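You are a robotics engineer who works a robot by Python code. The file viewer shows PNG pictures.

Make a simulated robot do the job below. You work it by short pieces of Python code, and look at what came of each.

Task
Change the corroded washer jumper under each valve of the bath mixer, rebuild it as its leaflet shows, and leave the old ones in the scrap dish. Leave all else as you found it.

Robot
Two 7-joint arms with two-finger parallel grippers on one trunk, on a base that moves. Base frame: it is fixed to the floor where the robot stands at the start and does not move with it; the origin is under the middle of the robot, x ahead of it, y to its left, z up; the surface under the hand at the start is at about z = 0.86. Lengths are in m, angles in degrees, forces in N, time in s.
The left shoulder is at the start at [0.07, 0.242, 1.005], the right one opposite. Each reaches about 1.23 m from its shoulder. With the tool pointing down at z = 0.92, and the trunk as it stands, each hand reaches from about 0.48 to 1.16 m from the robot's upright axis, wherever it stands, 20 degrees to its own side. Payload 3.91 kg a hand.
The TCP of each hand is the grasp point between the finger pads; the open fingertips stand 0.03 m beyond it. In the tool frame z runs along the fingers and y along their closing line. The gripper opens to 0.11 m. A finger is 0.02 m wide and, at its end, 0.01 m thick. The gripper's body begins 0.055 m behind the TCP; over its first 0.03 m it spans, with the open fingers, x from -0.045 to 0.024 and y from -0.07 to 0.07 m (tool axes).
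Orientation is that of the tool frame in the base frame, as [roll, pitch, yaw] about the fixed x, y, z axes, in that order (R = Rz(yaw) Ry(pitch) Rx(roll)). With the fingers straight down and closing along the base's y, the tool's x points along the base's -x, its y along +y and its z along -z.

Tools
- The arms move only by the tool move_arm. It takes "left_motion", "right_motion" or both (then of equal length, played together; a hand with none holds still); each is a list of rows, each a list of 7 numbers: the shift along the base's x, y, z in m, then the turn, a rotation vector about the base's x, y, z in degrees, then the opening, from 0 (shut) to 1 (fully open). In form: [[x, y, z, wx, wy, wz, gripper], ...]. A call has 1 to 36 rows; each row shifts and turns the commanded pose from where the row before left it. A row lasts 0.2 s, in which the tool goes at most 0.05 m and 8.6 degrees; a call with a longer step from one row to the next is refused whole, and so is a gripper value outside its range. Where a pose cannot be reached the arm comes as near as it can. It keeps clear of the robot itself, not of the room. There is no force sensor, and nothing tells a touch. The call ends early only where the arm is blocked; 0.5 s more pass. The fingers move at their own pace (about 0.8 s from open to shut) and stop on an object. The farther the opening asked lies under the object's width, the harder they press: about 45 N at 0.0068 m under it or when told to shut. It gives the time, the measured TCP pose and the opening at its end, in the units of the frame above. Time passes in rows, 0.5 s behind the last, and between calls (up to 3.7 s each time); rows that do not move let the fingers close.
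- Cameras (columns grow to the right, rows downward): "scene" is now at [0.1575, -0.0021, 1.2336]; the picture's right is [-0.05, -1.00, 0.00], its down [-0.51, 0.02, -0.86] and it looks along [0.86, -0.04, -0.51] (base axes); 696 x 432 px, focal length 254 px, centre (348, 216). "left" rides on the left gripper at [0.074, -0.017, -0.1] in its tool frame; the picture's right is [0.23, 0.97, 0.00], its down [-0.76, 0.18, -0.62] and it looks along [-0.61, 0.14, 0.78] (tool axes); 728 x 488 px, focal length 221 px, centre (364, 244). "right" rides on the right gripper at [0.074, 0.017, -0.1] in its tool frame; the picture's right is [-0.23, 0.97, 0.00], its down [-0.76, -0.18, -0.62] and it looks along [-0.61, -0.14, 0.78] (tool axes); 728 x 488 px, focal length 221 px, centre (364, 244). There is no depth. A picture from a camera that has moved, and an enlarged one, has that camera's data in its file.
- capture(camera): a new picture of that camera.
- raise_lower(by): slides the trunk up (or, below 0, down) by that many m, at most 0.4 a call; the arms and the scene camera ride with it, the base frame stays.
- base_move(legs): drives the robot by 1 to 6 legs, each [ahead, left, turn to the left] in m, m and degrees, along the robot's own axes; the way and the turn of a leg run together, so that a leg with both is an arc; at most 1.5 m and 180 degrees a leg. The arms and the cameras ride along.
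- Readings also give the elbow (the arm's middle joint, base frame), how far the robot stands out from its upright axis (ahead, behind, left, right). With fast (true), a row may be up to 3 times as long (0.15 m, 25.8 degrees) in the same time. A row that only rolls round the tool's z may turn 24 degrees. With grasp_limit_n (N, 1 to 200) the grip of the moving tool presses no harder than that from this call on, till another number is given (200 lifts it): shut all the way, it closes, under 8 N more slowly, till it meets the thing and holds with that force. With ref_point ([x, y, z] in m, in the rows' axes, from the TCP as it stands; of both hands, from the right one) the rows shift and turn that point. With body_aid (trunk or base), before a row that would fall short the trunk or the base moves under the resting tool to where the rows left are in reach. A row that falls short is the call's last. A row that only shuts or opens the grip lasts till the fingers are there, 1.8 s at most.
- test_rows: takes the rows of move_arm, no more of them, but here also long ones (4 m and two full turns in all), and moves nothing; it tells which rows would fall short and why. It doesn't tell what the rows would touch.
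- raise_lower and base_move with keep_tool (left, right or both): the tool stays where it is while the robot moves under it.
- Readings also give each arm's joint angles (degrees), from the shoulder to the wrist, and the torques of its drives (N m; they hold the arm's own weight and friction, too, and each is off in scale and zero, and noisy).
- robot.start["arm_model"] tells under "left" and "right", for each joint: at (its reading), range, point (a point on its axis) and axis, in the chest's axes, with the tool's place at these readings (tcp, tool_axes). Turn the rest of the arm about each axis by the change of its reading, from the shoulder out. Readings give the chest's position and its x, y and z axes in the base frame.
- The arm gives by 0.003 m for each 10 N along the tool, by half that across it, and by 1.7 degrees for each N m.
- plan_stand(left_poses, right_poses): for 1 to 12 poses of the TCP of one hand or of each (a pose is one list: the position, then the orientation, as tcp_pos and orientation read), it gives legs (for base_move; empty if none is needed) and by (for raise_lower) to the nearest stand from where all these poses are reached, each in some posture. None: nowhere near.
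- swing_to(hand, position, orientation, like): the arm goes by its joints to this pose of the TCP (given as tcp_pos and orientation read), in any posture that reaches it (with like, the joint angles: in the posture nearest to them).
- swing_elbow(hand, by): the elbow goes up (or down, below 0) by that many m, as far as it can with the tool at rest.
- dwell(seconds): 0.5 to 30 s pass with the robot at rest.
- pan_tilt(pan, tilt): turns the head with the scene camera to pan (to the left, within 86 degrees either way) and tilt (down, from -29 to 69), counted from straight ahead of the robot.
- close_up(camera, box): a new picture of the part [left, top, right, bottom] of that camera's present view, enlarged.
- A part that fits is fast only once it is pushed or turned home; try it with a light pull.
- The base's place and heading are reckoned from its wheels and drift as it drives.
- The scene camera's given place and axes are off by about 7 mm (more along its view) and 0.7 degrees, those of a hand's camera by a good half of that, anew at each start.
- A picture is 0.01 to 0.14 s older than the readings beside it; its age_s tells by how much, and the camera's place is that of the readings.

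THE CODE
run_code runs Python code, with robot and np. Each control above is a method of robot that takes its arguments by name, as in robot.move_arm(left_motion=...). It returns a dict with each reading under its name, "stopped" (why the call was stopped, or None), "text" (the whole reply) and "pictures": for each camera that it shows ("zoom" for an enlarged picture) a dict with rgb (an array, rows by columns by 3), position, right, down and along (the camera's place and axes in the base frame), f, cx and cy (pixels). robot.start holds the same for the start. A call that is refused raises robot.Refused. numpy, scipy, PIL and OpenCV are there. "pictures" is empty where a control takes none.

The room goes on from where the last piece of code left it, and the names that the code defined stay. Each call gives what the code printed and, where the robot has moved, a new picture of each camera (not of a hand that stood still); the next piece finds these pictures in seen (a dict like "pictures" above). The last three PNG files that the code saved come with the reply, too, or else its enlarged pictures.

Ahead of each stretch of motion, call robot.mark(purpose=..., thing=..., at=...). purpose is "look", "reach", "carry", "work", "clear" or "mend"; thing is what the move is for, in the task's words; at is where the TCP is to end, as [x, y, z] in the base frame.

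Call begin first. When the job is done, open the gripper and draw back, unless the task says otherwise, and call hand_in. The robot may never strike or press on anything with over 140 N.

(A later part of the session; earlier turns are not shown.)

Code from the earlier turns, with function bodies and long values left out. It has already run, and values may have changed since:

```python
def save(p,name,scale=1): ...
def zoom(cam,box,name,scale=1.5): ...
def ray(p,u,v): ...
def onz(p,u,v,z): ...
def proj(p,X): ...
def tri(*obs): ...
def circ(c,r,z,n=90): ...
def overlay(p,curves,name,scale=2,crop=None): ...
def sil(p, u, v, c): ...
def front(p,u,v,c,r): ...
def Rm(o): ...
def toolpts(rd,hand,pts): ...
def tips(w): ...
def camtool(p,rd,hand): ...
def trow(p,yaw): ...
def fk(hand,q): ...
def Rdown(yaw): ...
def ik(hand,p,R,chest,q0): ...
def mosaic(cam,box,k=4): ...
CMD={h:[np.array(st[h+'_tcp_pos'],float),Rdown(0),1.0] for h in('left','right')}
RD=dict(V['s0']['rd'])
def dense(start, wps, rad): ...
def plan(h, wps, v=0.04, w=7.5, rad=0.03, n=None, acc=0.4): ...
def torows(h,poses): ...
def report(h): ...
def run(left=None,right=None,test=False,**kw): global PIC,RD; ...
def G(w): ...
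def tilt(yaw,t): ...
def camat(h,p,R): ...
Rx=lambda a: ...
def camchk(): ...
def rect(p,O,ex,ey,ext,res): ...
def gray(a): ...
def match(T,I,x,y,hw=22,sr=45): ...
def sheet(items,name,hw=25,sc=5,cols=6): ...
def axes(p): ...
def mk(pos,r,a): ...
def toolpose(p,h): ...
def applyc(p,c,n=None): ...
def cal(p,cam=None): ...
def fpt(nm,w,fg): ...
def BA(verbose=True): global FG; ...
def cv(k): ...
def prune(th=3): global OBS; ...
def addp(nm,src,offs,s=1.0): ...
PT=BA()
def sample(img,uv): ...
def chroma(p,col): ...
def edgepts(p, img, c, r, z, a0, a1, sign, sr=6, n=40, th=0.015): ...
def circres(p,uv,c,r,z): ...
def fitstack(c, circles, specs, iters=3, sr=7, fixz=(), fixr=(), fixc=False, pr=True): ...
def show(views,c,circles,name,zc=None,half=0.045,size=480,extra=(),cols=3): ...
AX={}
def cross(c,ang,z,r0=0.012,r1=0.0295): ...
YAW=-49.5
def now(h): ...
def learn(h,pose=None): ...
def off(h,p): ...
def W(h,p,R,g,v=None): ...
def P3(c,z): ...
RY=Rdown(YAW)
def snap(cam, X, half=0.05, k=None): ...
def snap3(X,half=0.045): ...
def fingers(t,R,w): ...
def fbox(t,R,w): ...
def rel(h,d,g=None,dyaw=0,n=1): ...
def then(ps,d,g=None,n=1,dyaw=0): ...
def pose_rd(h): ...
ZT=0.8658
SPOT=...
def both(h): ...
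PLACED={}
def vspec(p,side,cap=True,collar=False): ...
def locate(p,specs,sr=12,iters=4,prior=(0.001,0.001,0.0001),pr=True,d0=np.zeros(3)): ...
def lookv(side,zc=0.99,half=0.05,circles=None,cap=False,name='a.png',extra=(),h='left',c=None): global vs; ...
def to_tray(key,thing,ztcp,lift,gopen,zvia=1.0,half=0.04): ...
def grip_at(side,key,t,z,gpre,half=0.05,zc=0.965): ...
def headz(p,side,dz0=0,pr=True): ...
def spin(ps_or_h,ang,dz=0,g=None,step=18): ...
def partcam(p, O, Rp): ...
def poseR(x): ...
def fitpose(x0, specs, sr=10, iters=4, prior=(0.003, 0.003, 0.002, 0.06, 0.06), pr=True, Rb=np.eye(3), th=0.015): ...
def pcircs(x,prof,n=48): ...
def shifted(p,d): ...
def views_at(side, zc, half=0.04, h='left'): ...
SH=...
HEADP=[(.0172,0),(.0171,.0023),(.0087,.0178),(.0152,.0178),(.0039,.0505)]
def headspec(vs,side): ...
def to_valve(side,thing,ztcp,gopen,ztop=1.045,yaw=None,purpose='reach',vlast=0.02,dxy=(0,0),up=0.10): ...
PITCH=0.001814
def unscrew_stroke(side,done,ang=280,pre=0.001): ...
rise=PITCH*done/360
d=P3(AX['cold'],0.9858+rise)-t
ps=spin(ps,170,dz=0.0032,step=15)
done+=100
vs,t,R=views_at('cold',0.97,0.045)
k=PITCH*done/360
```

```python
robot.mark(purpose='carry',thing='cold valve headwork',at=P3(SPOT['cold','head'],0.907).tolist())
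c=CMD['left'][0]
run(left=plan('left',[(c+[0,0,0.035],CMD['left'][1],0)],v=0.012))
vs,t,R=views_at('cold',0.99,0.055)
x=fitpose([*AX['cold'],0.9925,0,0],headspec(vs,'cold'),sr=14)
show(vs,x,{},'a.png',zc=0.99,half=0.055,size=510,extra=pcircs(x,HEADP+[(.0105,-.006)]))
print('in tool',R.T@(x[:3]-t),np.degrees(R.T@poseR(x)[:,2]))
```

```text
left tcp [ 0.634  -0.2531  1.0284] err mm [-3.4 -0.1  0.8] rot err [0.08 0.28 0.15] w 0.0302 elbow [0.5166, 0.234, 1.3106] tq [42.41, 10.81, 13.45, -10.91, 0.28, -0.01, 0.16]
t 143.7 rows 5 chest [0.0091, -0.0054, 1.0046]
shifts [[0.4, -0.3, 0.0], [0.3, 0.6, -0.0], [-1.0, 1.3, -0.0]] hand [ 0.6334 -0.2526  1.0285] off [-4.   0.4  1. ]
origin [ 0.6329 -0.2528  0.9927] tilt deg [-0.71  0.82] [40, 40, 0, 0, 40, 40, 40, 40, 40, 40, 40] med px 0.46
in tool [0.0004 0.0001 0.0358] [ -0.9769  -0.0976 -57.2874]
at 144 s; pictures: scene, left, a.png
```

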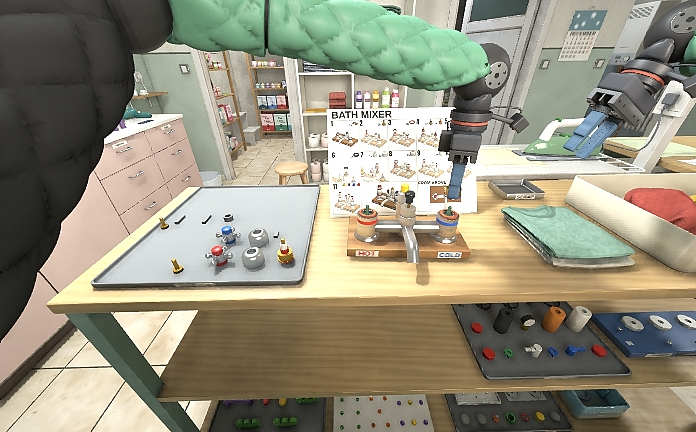

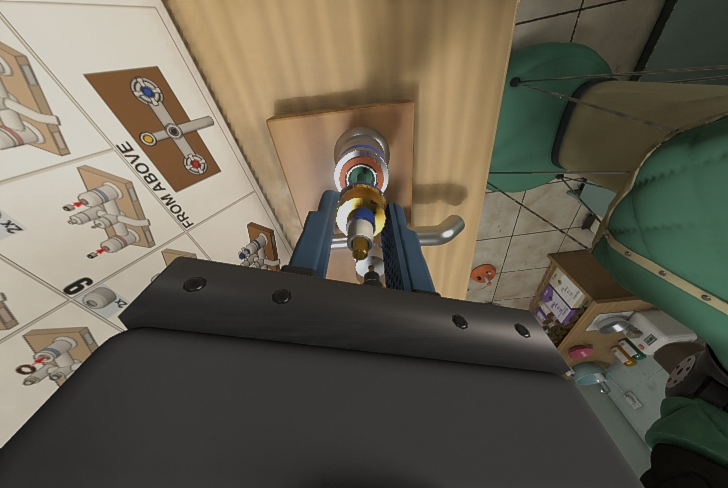

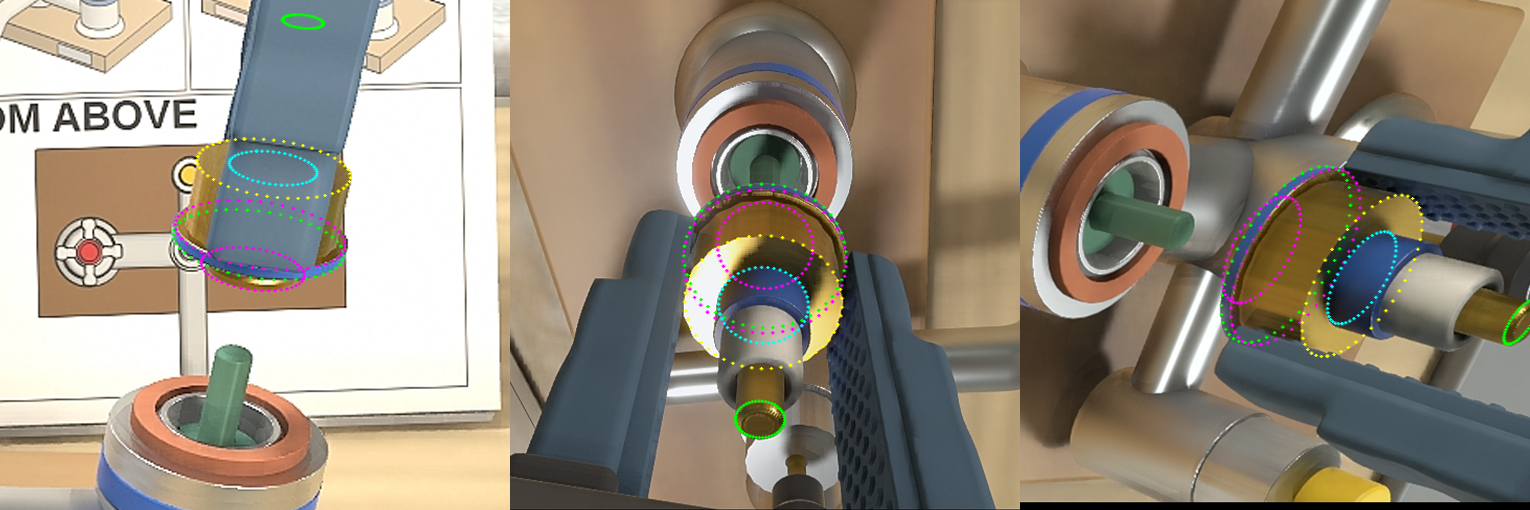

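```python
def curyaw(h):
    R=CMD[h][1]@np.diag([-1.,1,-1]);return np.degrees(np.arctan2(R[1,0],R[0,0]))
key=('cold','head');s=SPOT[key];ztcp=0.908;c=CMD['left'][0];y0=curyaw('left');Y=lambda f:Rdown(y0+(YAW-y0)*f)
wp=[(c+[0,0,0.045],Y(0.1),0,0.025),W('left',P3(AX['hot']+[-0.005,0.03],1.07),Y(0.55),0),W('left',P3(s,0.995),Y(0.95),0),W('left',P3(s,ztcp+0.004),RY,0,0.025)]
run(left=plan('left',wp,rad=[0.02,0.05,0.04]))
t,R=learn('left',both('left'))
run(left=rel('left',[0,0,ztcp-0.0004-t[2]],n=2))
PLACED[key]=dict(cmd=list(CMD['left']),pose=both('left'),img=snap('left',P3(s,ztcp-0.015),0.04))
robot.mark(purpose='clear',thing='cold valve headwork',at=P3(s,ztcp).tolist())
run(left=rel('left',[0,0,0],G(.05)))
a=PLACED[key];a['img_open']=snap('left',P3(s,ztcp-0.015),.04);a['sc']=snap('scene',P3(s,ztcp-0.015),.04)
show([a['img'],a['img_open'],a['sc']],a['pose'][0],{},'a.png',zc=ztcp-0.015,half=.04,size=500)
```

```text
left tcp [0.6596 0.1098 0.9101] err mm [-2.8 -2.  -0.5] rot err [ 0.16 -0.14  0.45] w 0.0302 elbow [0.4793, 0.5816, 1.1212] tq [39.82, -4.47, 16.46, -5.28, 0.27, -0.18, 0.26]
t 148.1 rows 20 chest [0.0077, -0.0017, 1.0014]
left at [0.6599 0.1094 0.9097] off mm [-2.51 -2.43 -0.85] deg [ 0.29 -0.17  0.44]
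left tcp [0.6588 0.1103 0.908 ] err mm [-3.6 -1.5 -0.5] rot err [ 0.16 -0.14  0.45] w 0.0302 elbow [0.4764, 0.5795, 1.1175] tq [40.1, -3.89, 15.86, -5.19, 0.29, 0.04, 0.24]
t 148.8 rows 2 chest [0.0077, -0.0018, 1.0014]
left tcp [0.6583 0.1113 0.9101] err mm [-4.1 -0.5  1.6] rot err [ 0.02 -0.12  0.05] w 0.0501 elbow [0.4779, 0.583, 1.1198] tq [38.18, -3.61, 15.09, -5.44, 0.24, -0.13, 0.15]
t 149.4 rows 1 chest [0.0075, -0.0017, 1.0015]
at 149 s; pictures: scene, left, a.png
```

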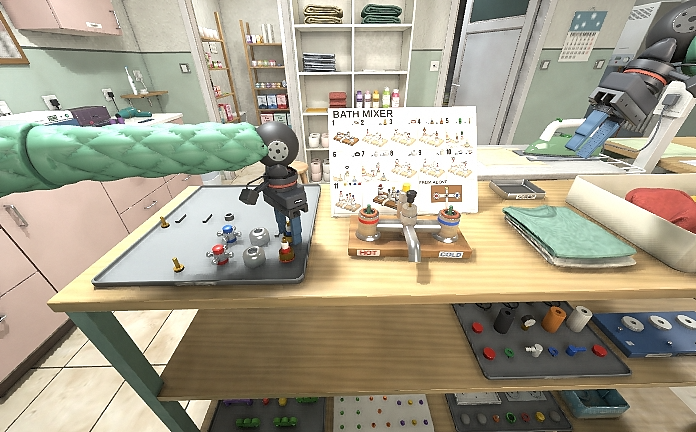

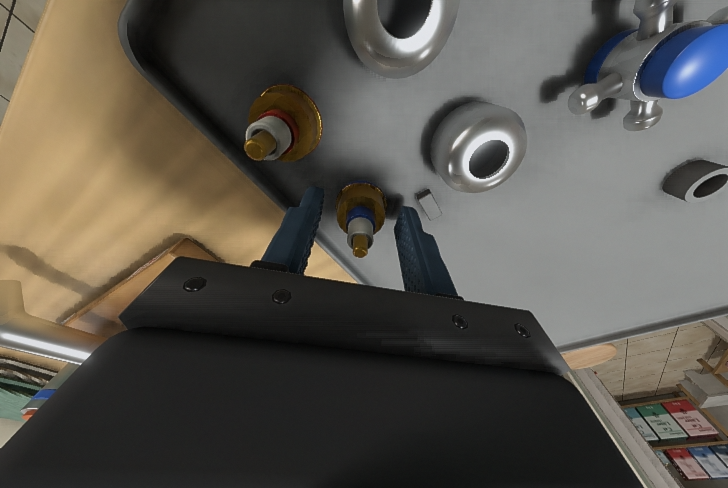

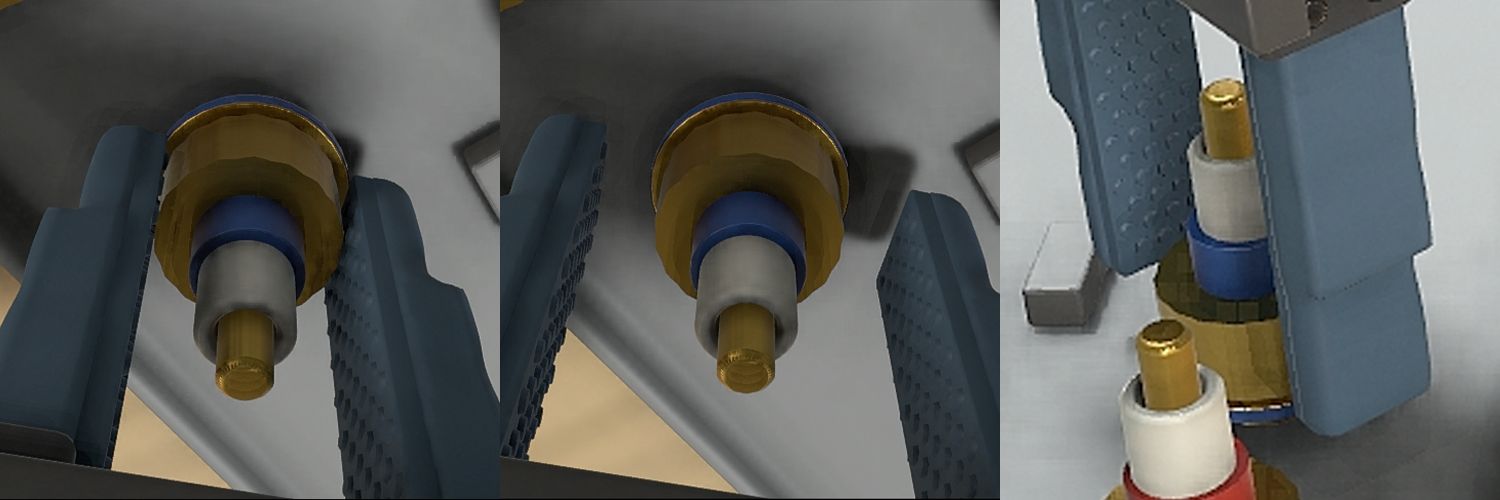

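```python
sc_=snap('scene',[0.89,-0.62,0.88],0.16);rr=snap('right',[0.86,-0.62,0.88],0.22)
save(sc_,'a.png',2);save(rr,'b.png',2)
```

```text
at 149 s; pictures: a.png, b.png
```

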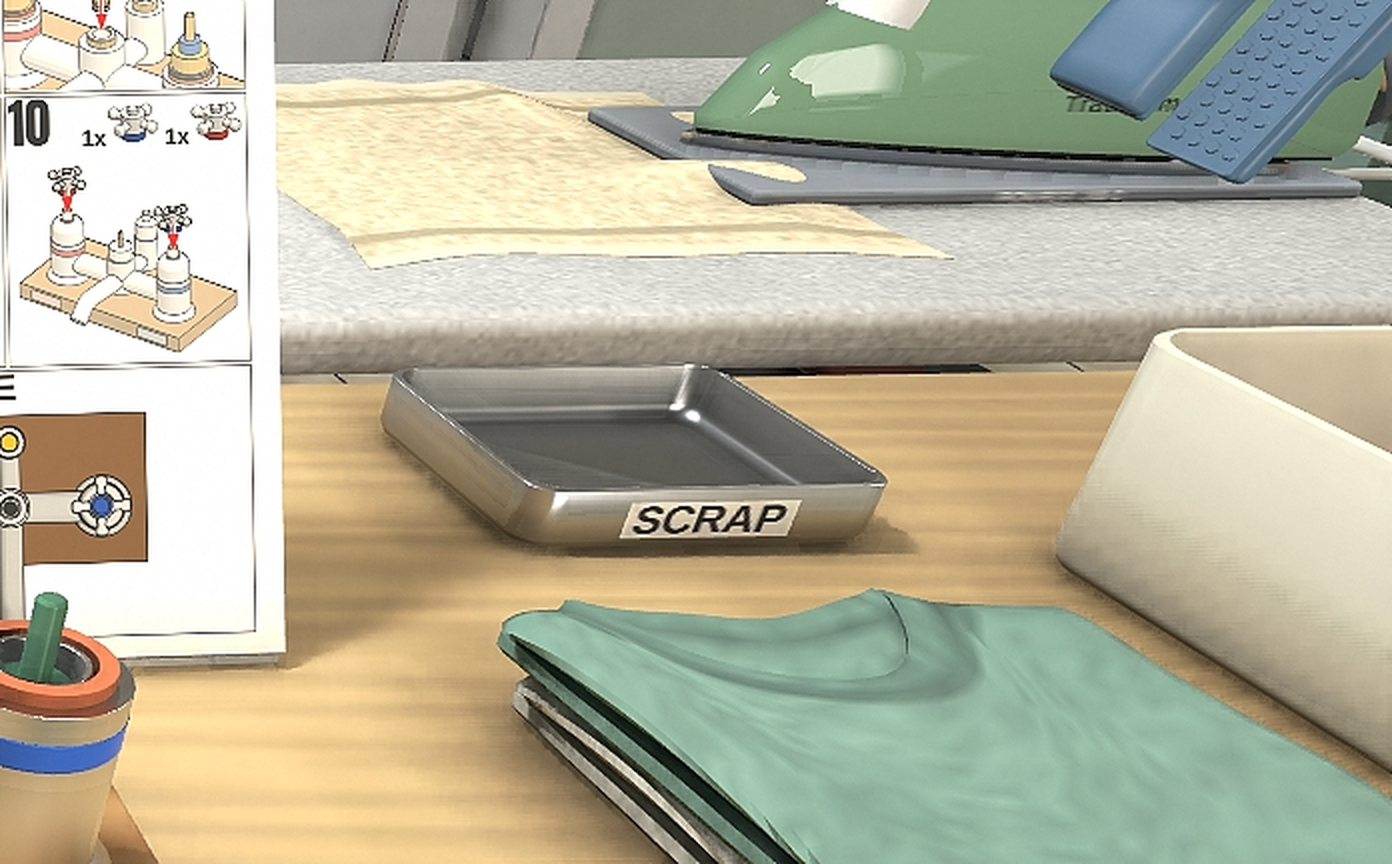

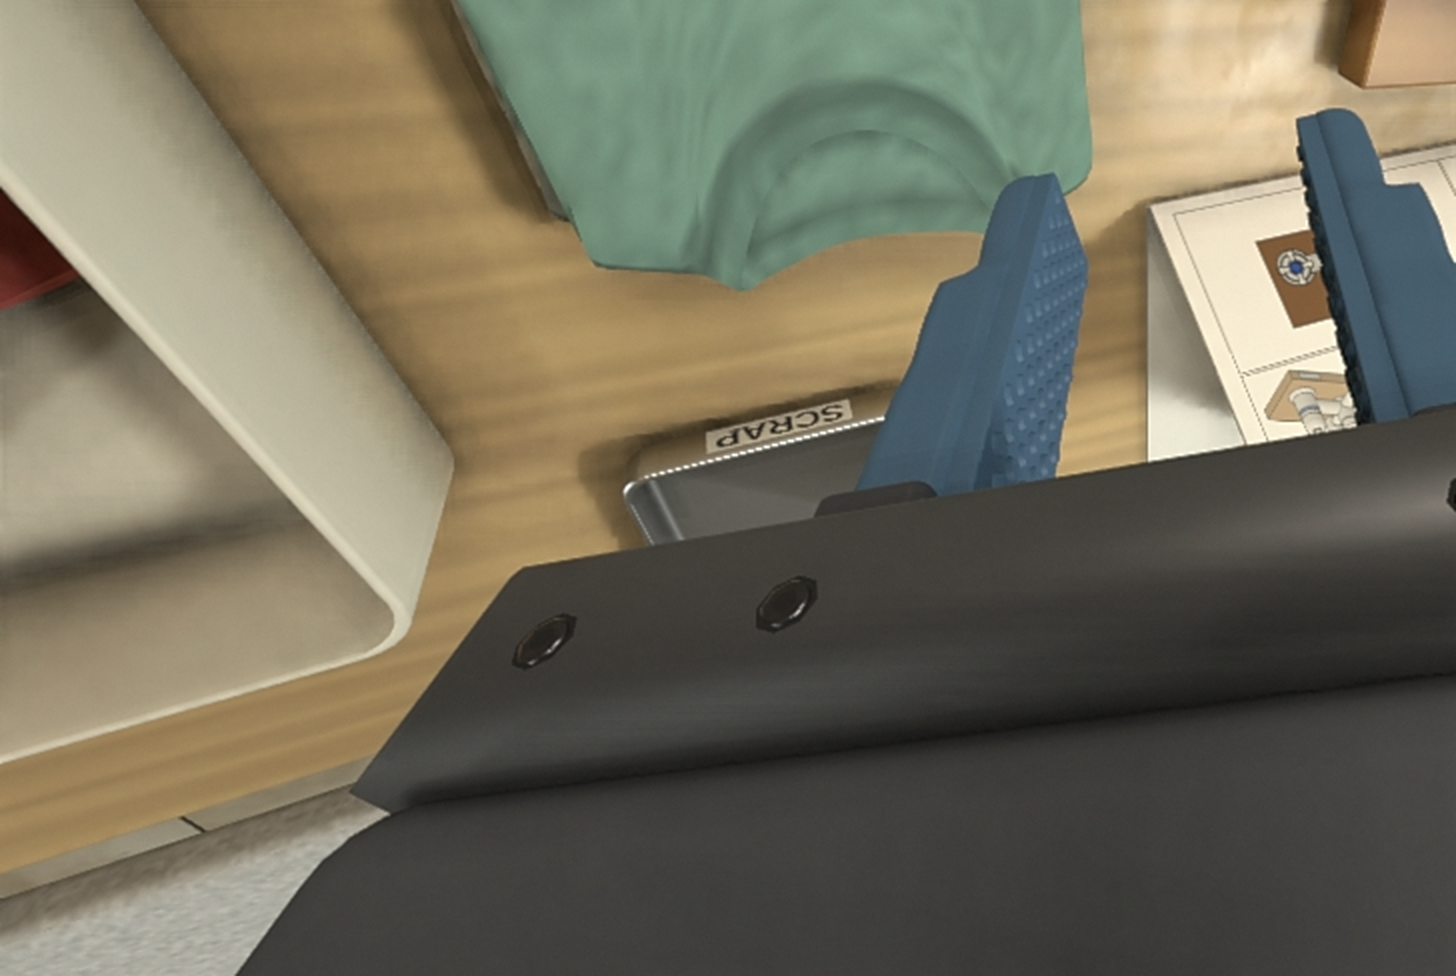

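```python
X,e=tri((sc_,884/2,482/2),(rr,626/2,486/2));print('dish rim NR',X,e);zr=X[2]
print('label',tri((sc_,801/2,501/2),(rr,707/2,452/2)),tri((sc_,620/2,539/2),(rr,849/2,401/2)))
cs=np.array([onz(sc_,u/2,v/2,zr) for u,v in[(890,484),(535,490),(390,367),(705,364)]]);print(cs,cs.mean(0))
print('basket top',tri((sc_,1156/2,336/2),(rr,409/2,630/2)),'bottom',tri((sc_,1058/2,558/2),(rr,453/2,465/2)))
print('shirt',tri((sc_,872/2,590/2),(rr,745/2,289/2)),'leaflet',tri((sc_,286/2,653/2),(rr,1150/2,206/2)))
print('table',onz(sc_,286/2,664/2,0.864))
print(CMD['right'][0],now('right')[0])
```

```text
dish rim NR [ 0.8414 -0.6536  0.8826] [0.0006, 0.0006]
label (array([ 0.8376, -0.6219,  0.8784]), [0.0001, 0.0001]) (array([ 0.84  , -0.5621,  0.8648]), [0.0007, 0.0007])
[[ 0.8406 -0.6547  0.8826]
 [ 0.8441 -0.5284  0.8826]
 [ 0.9528 -0.5345  0.8826]
 [ 0.9473 -0.6584  0.8826]] [ 0.8962 -0.594   0.8826]
basket top (array([ 0.8245, -0.7093,  0.9435]), [0.0, 0.0]) bottom (array([ 0.8233, -0.7105,  0.8612]), [0.0012, 0.0012])
shirt (array([ 0.7558, -0.5839,  0.8888]), [0.0003, 0.0003]) leaflet (array([ 0.7697, -0.4066,  0.8645]), [0.0003, 0.0003])
table [ 0.7632 -0.4036  0.864 ]
[ 0.64 -0.5   1.1 ] [ 0.6429 -0.5033  1.1023]
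at 149 s; pictures: none, as the robot has not moved
```

```python
J1=PT['J1'][:2].copy();J2=PT['J2'][:2].copy()
def tray_to_tray(thing,xy,ztcp,gopen,zup=0.985,R=None):
    R=RY if R is None else R;c=CMD['left'][0]
    robot.mark(purpose='reach',thing=thing,at=P3(xy,ztcp).tolist())
    wp=[(np.r_[c[:2],zup+0.01],CMD['left'][1],CMD['left'][2],0.03),W('left',P3(xy,zup),R,gopen),W('left',P3(xy,ztcp),R,gopen,0.02)]
    run(left=plan('left',wp,rad=[0.025,0.035]))
tray_to_tray('new washer jumper',J1,0.9138,G(.032))
JP=[(.0037,.0296),(.0097,.0064),(.0097,.0036),(.0094,0.0003)]
def jspec(p,new=True):
    g=chroma(p,'gold')
    return [(p,g,.0036,.0297,95,265,-1),(p,g,.0097,.0036,-70,70,-1),(p,g,.0097,.0064,60,100,-1),(p,g,.0097,.0064,-100,-60,-1)]
t,R=now('left');tb,_=both('left');p=shifted(snap('left',P3(J1,0.885),0.03),tb-t);t=tb
x=fitpose([*J1,ZT,0,0],jspec(p),prior=(.003,.003,.00002,.0005,.0005),sr=14)
show([p,snap('scene',P3(J1,0.885),0.03)],x,{},'a.png',zc=0.882,half=0.03,size=600,extra=pcircs(x,JP))
learn('left',(t,R));print('in tool',R.T@(x[:3]-t))
```

```text
left tcp [0.5717 0.3282 0.9128] err mm [-4.8 -1.8  0.3] rot err [-0.18  0.03  0.05] w 0.032 elbow [0.2772, 0.7386, 1.0661] tq [26.54, -8.62, 14.62, -4.29, 0.29, -0.27, 0.1]
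t 152.8 rows 13 chest [0.0056, -0.0016, 1.0042]
origin [0.5753 0.3306 0.8638] tilt deg [1.07 0.01] [40, 40, 40, 40] med px 0.43
left at [0.5721 0.3285 0.9134] off mm [-4.43 -1.5   0.89] deg [-0.02  0.05  0.24]
in tool [-0.0004  0.004   0.0496]
at 153 s; pictures: scene, left, a.png
```

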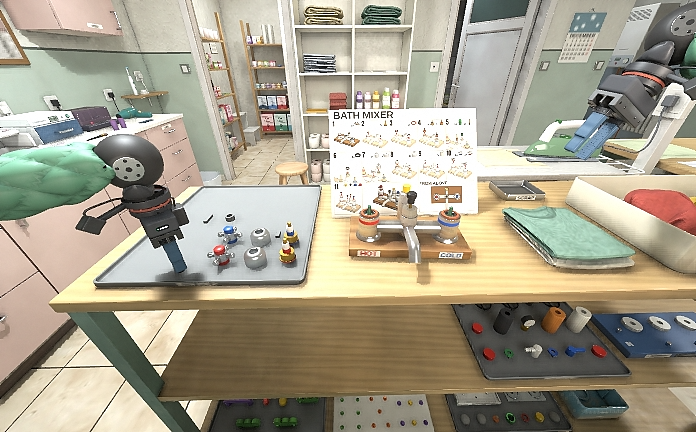

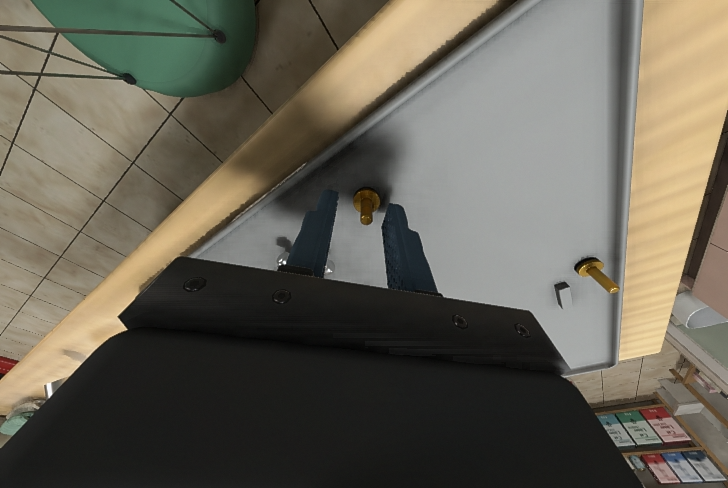

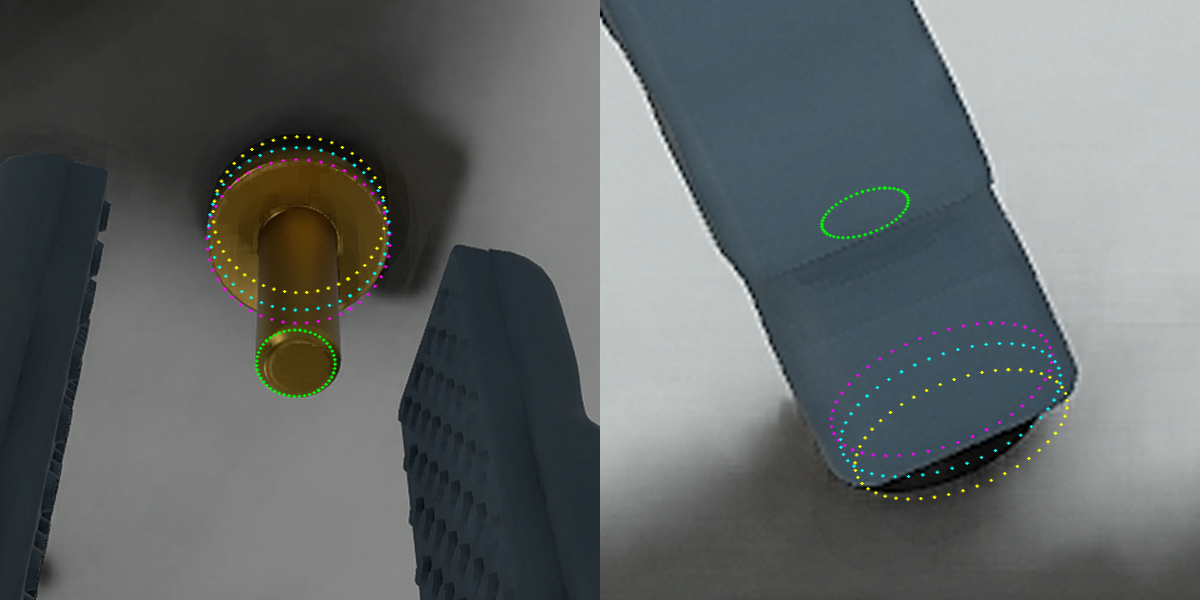

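```python
learn('right',both('right'))
R0=Rdown(0);A=AX['cold']
wp=[W('right',P3(A+[0,-0.06],1.05),Rx(5)@Rdown(3),G(.03)),W('right',P3(A,1.02),R0,G(.03),0.025),W('right',P3(A,0.9845),R0,G(.03),0.015)]
ps=plan('right',wp,rad=[0.04,0.015]);run(right=ps,test=True)
robot.mark(purpose='reach',thing='corroded washer jumper (cold)',at=P3(A,0.9845).tolist())
run(right=ps)
def views_at(side,zc,half=0.04,h='left',cams=('scene','left','right')):
    t,R=now(h);tb,_=both(h);out=[]
    for cam in cams:
        p=snap(cam,P3(AX[side],0.94),0.05);key=(side,cam) if (cam!='right' or h=='left') else (side,'rhand')
        d0=SH.get(key,np.zeros(3)).copy()
        if cam==h: d0=d0*[1,1,0]+(tb-t)
        d,_=locate(p,vspec(p,side,False),sr=14,d0=d0,pr=False,iters=5)
        SH[key]=d-((tb-t) if cam==h else 0);print(cam,np.round(SH[key]*1e3,1),end=' ')
        if cam==h: t=t+d
        out.append(shifted(snap(cam,P3(AX[side],zc),half),d))
    print('hand',np.round(t,4),'off',np.round((t-CMD[h][0])*1e3,1))
    return out,t,R
vs,t,R=views_at('cold',0.96,0.04,h='right',cams=('scene','right'))
show(vs,A,dict(top=[.0037,.9655],bandT=[.0232,.9372],bore=[.011,.9485]),'a.png',zc=0.96,half=0.04,size=700,extra=[fbox(t,R,RD['right_grip_width'])])
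learn('right',(t,R));print(R.T@(P3(A,0.96)-t),RD['right_joint angles'])
```

```text
right at [ 0.6431 -0.5031  1.1019] off mm [ 3.12 -3.12  1.88] deg [ 0.11 -0.08 -0.17]
12 rows every row is in reach
right tcp [ 0.6285 -0.253   0.9832] err mm [-2.1 -1.5  0.4] rot err [-0.03  0.05  0.08] w 0.0298 elbow [0.3786, -0.6812, 1.0857] tq [42.45, -8.48, 15.28, -1.58, 0.55, -0.27, 0.11]
t 156.3 rows 12 chest [0.0078, 0.0013, 1.0037]
scene [ 0.4 -0.3  0. ] right [ 0.6  0.1 -0. ] hand [ 0.6297 -0.2539  0.9828] off [-0.9 -2.4 -0. ]
right at [ 0.6297 -0.2539  0.9828] off mm [-0.94 -2.36 -0.03] deg [-0.16  0.04  0.07]
[-0.0034  0.0004  0.0228] [104.5, 58.0, -86.5, 121.0, -75.5, 99.5, -115.9]
at 156 s; pictures: scene, right, a.png
```

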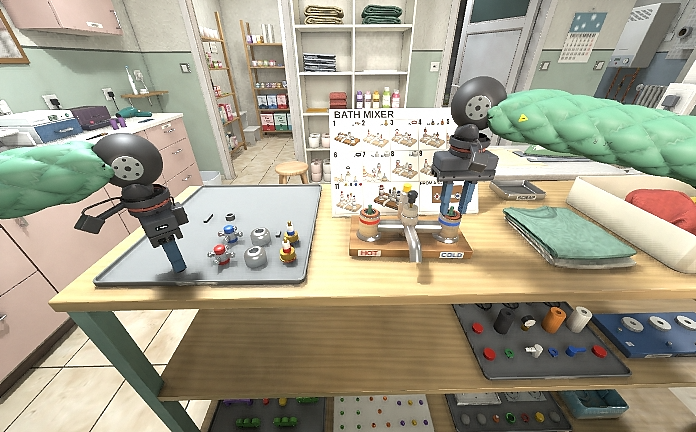

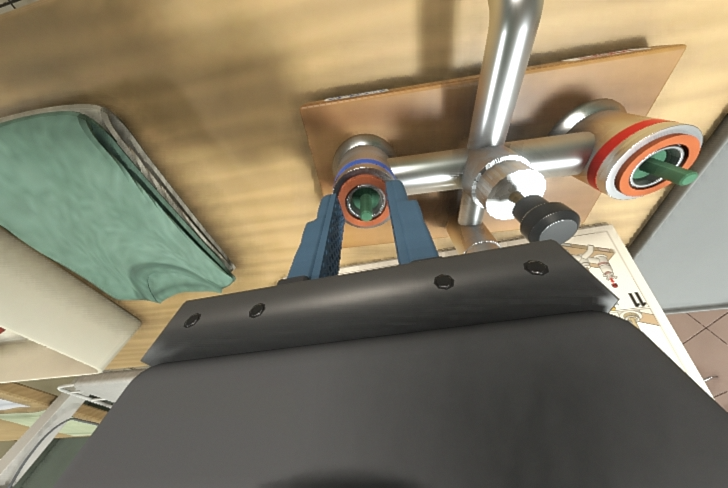

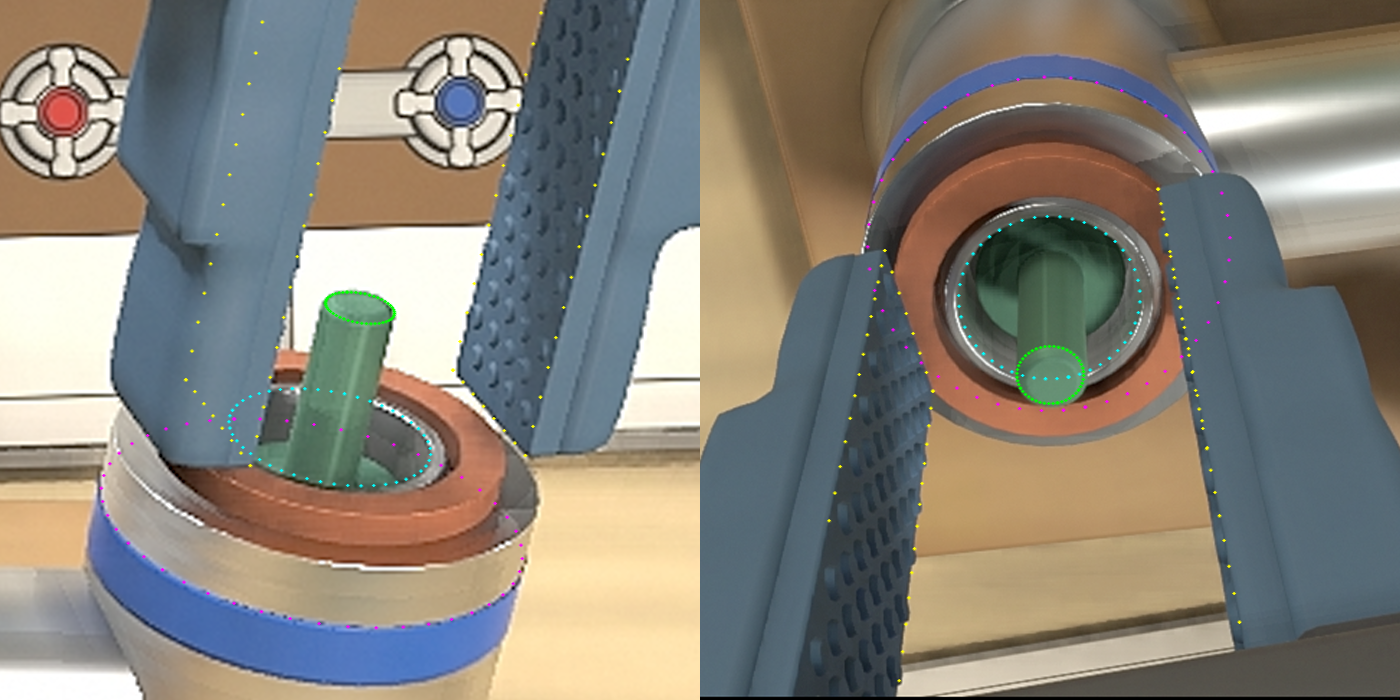

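```python
ps=rel('right',P3(A,0.9835)-t,G(.02));ps=then(ps,[0,0,0],0);run(right=ps,grasp_limit_n=20)
robot.mark(purpose='carry',thing='corroded washer jumper (cold)',at=[0.916,-0.594,0.9125])
c=CMD['right'][0];run(right=plan('right',[(c+[0,0,0.028],CMD['right'][1],0)],v=0.01))
vs,t,R=views_at('cold',0.965,0.04,h='right',cams=('scene','right'))
show(vs,A,dict(bore=[.011,.9485]),'a.png',zc=0.965,half=0.04,size=700)
```

```text
right tcp [ 0.6335 -0.2544  0.9833] err mm [-0.4 -3.2 -0.2] rot err [0.07 0.15 0.08] w 0.0063 elbow [0.38, -0.68, 1.0871] tq [42.39, -9.17, 15.5, -1.59, 0.72, -0.12, 0.41]
t 158.2 rows 2 chest [0.0078, 0.0014, 1.0037]
right tcp [ 0.6342 -0.252   1.0115] err mm [ 0.3 -0.8 -0. ] rot err [0.07 0.15 0.08] w 0.0063 elbow [0.3797, -0.6755, 1.0996] tq [44.0, -9.66, 14.74, -1.52, 0.53, -0.28, 0.25]
t 159.4 rows 5 chest [0.0082, 0.0, 1.0066]
scene [ 0.2 -0.3  0. ] right [-0.1 -0.1 -0. ] hand [ 0.6328 -0.2524  1.0119] off [-1.2 -1.2  0.3]
at 159 s; pictures: scene, right, a.png
```

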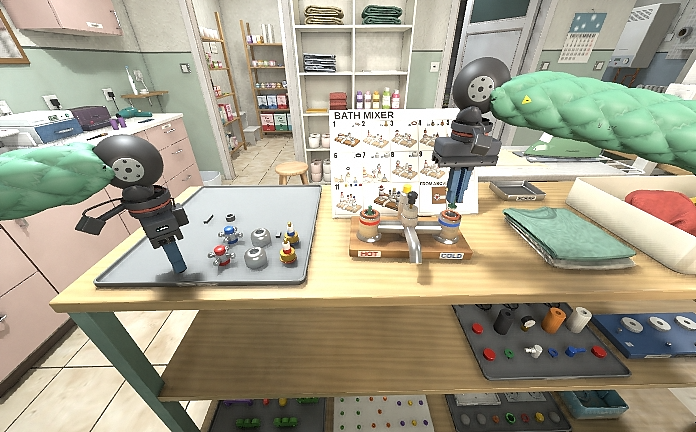

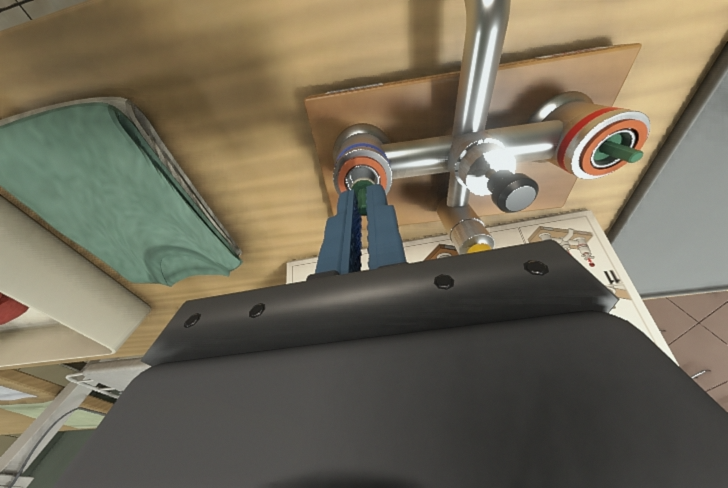

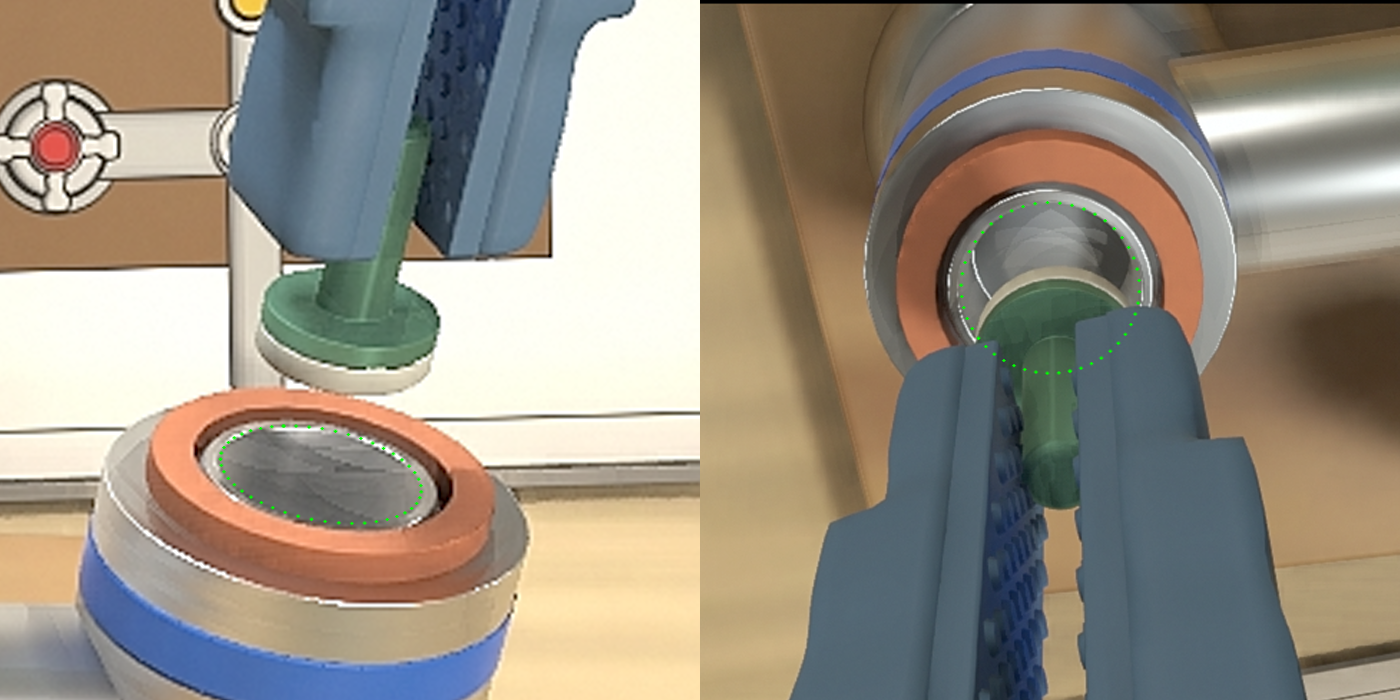

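```python
D1=np.array([0.915,-0.594]);D2=np.array([0.876,-0.594])
wp=[W('right',P3(A+[0.005,-0.03],1.03),R0,0,0.03),W('right',[0.67,-0.54,1.04],R0,0),W('right',P3(D1,1.0),R0,0),W('right',P3(D1,0.945),R0,0,0.02)]
ps=plan('right',wp,rad=[0.015,0.10,0.03]);run(right=ps,test=True);run(right=ps)
t,R=learn('right',both('right'))
a=snap('scene',P3(D1,0.89),0.09);b=snap('right',P3(D1,0.88),0.09)
show([a,b],D1,dict(floor=[.0097,.864]),'a.png',zc=0.885,half=0.08,size=700,extra=[cs])
```

```text
18 rows every row is in reach
right tcp [ 0.9141 -0.5945  0.9448] err mm [ 1.  -2.6  1.2] rot err [-0.06  0.17 -0.08] w 0.0063 elbow [0.419, -0.6573, 1.0583] tq [57.92, -6.64, 14.53, 0.81, 0.65, -0.04, 0.15]
t 164.2 rows 18 chest [0.0087, -0.0001, 1.0045]
right at [ 0.9133 -0.5947  0.945 ] off mm [ 0.24 -2.75  1.4 ] deg [-0.06  0.2   0.08]
at 164 s; pictures: scene, right, a.png
```

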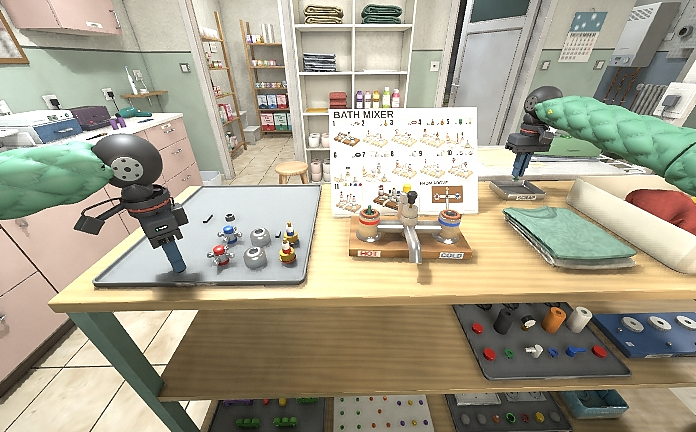

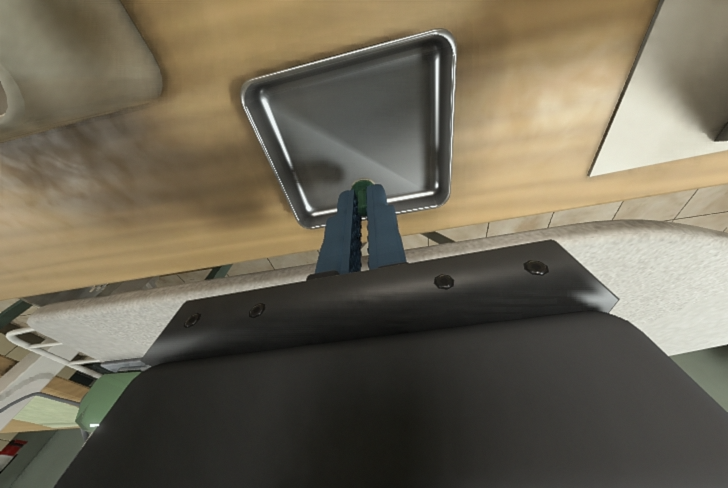

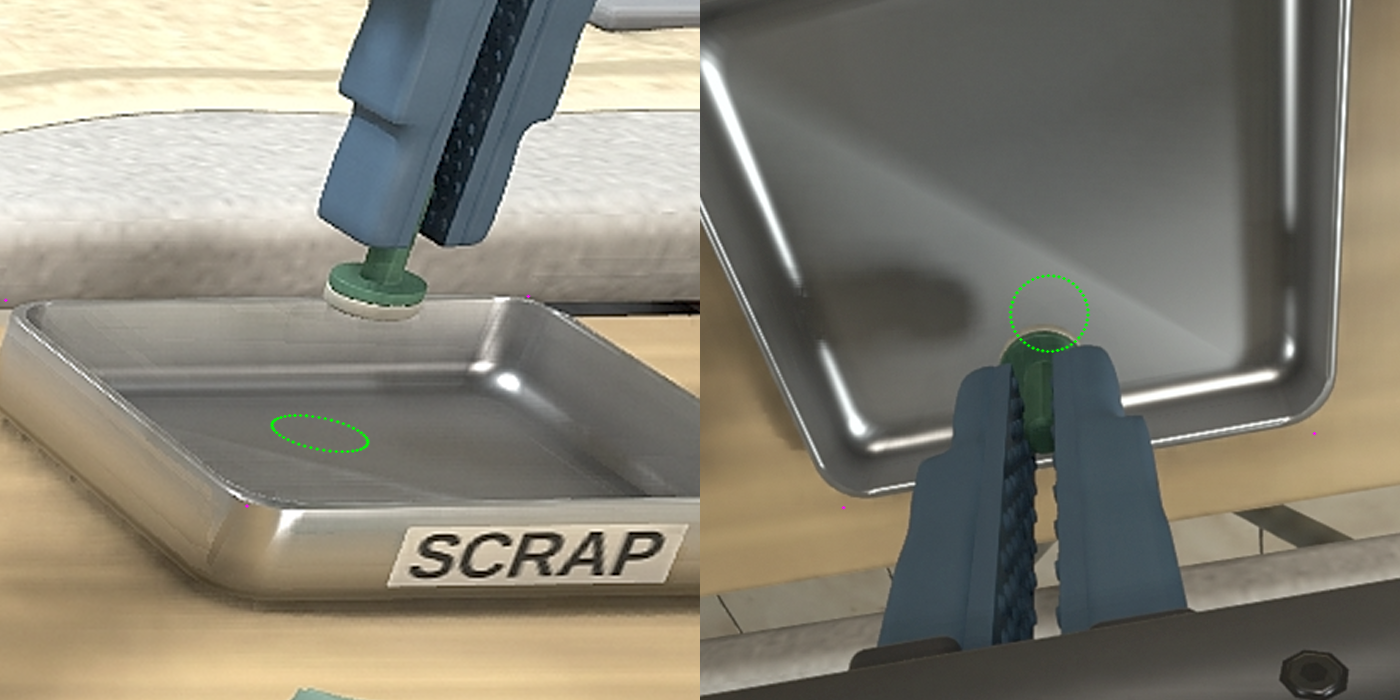

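```python
def drop_in_dish(D,thing):
    t,R=both('right');c=CMD['right'][0]
    run(right=plan('right',[(c+P3(D,0.9125)-t,CMD['right'][1],0)],v=0.012))
    robot.mark(purpose='clear',thing=thing,at=P3(D,0.9125).tolist())
    run(right=rel('right',[0,0,0],G(.028)))
    a=snap('scene',P3(D,0.885),0.06);b=snap('right',P3(D,0.88),0.06)
    show([a,b],D,{},'b.png',zc=0.885,half=0.055,size=600)
drop_in_dish(np.array([0.912,-0.594]),'corroded washer jumper (cold)')
A=AX['hot'];c=CMD['right'][0]
robot.mark(purpose='reach',thing='corroded washer jumper (hot)',at=P3(A,0.984).tolist())
wp=[(np.r_[c[:2],1.0],CMD['right'][1],G(.028),0.03),W('right',[0.66,-0.55,1.05],R0,G(.03)),W('right',P3(A+[0,-0.03],1.065),R0,G(.03)),W('right',P3(A,1.025),R0,G(.03),0.025),W('right',P3(A,0.9845),R0,G(.03),0.015)]
ps=plan('right',wp,rad=[0.03,0.10,0.025,0.015]);run(right=ps,test=True)
```

```text
right tcp [ 0.9098 -0.5909  0.9122] err mm [-2.   0.4  1.1] rot err [-0.06  0.17 -0.08] w 0.0063 elbow [0.411, -0.6637, 1.0489] tq [57.21, -6.16, 14.84, 0.03, 0.63, -0.2, 0.21]
t 165.7 rows 5 chest [0.009, 0.0002, 1.0023]
right tcp [ 0.9096 -0.5924  0.9104] err mm [-2.2 -1.1 -0.7] rot err [0.04 0.17 0.02] w 0.0286 elbow [0.4075, -0.6638, 1.0498] tq [58.27, -6.1, 14.9, 1.9, 0.41, -0.14, 0.24]
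t 166.2 rows 1 chest [0.0092, 0.0001, 1.0023]
26 rows every row is in reach
at 166 s; pictures: scene, right, b.png
```

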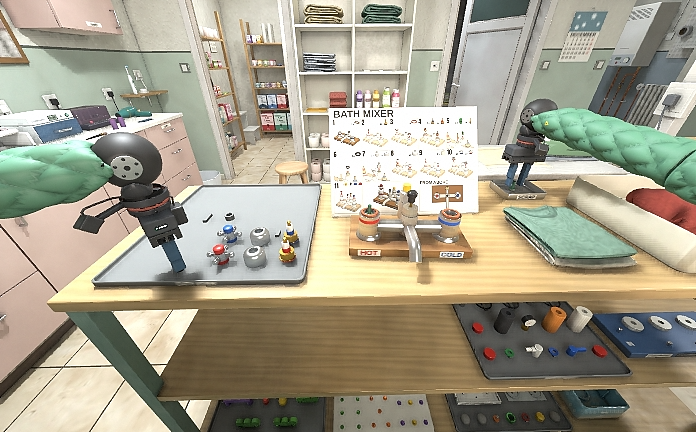

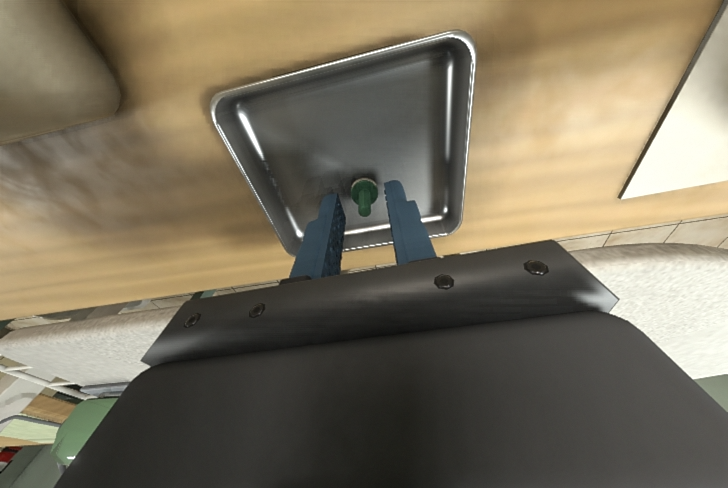

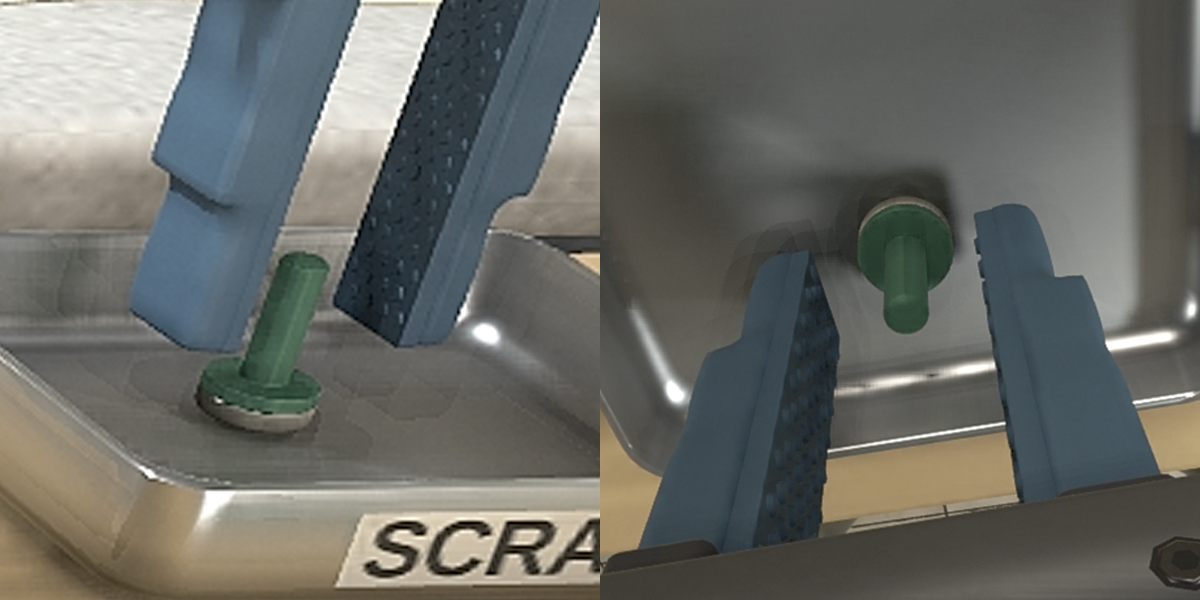

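```python
run(right=ps)
vs,t,R=views_at('hot',0.96,0.04,h='right',cams=('scene','right'))
show(vs,A,dict(top=[.0037,.9655],bandT=[.0232,.9372],bore=[.011,.9485]),'a.png',zc=0.96,half=0.04,size=700,extra=[fbox(t,R,RD['right_grip_width'])])
learn('right',(t,R));print(R.T@(P3(A,0.96)-t),RD['right_joint angles'])
```

```text
right tcp [ 0.6484 -0.0737  0.9852] err mm [-1.7 -1.7  0.8] rot err [-0.25  0.04  0.26] w 0.0296 elbow [0.4984, -0.5522, 1.1236] tq [52.78, -4.81, 15.72, -1.14, 0.52, -0.11, 0.16]
t 172.4 rows 26 chest [0.0082, 0.0004, 1.0038]
scene [ 0.1  0.1 -0. ] right [-0.4  1.1 -0. ] hand [ 0.648  -0.0726  0.9856] off [-2.1 -0.6  1.1]
right at [ 0.648  -0.0726  0.9856] off mm [-2.06 -0.59  1.13] deg [-0.14  0.13  0.28]
[-0.0013 -0.0018  0.0256] [105.2, 38.7, -87.7, 115.5, -74.5, 95.3, -102.5]
at 172 s; pictures: scene, right, a.png
```

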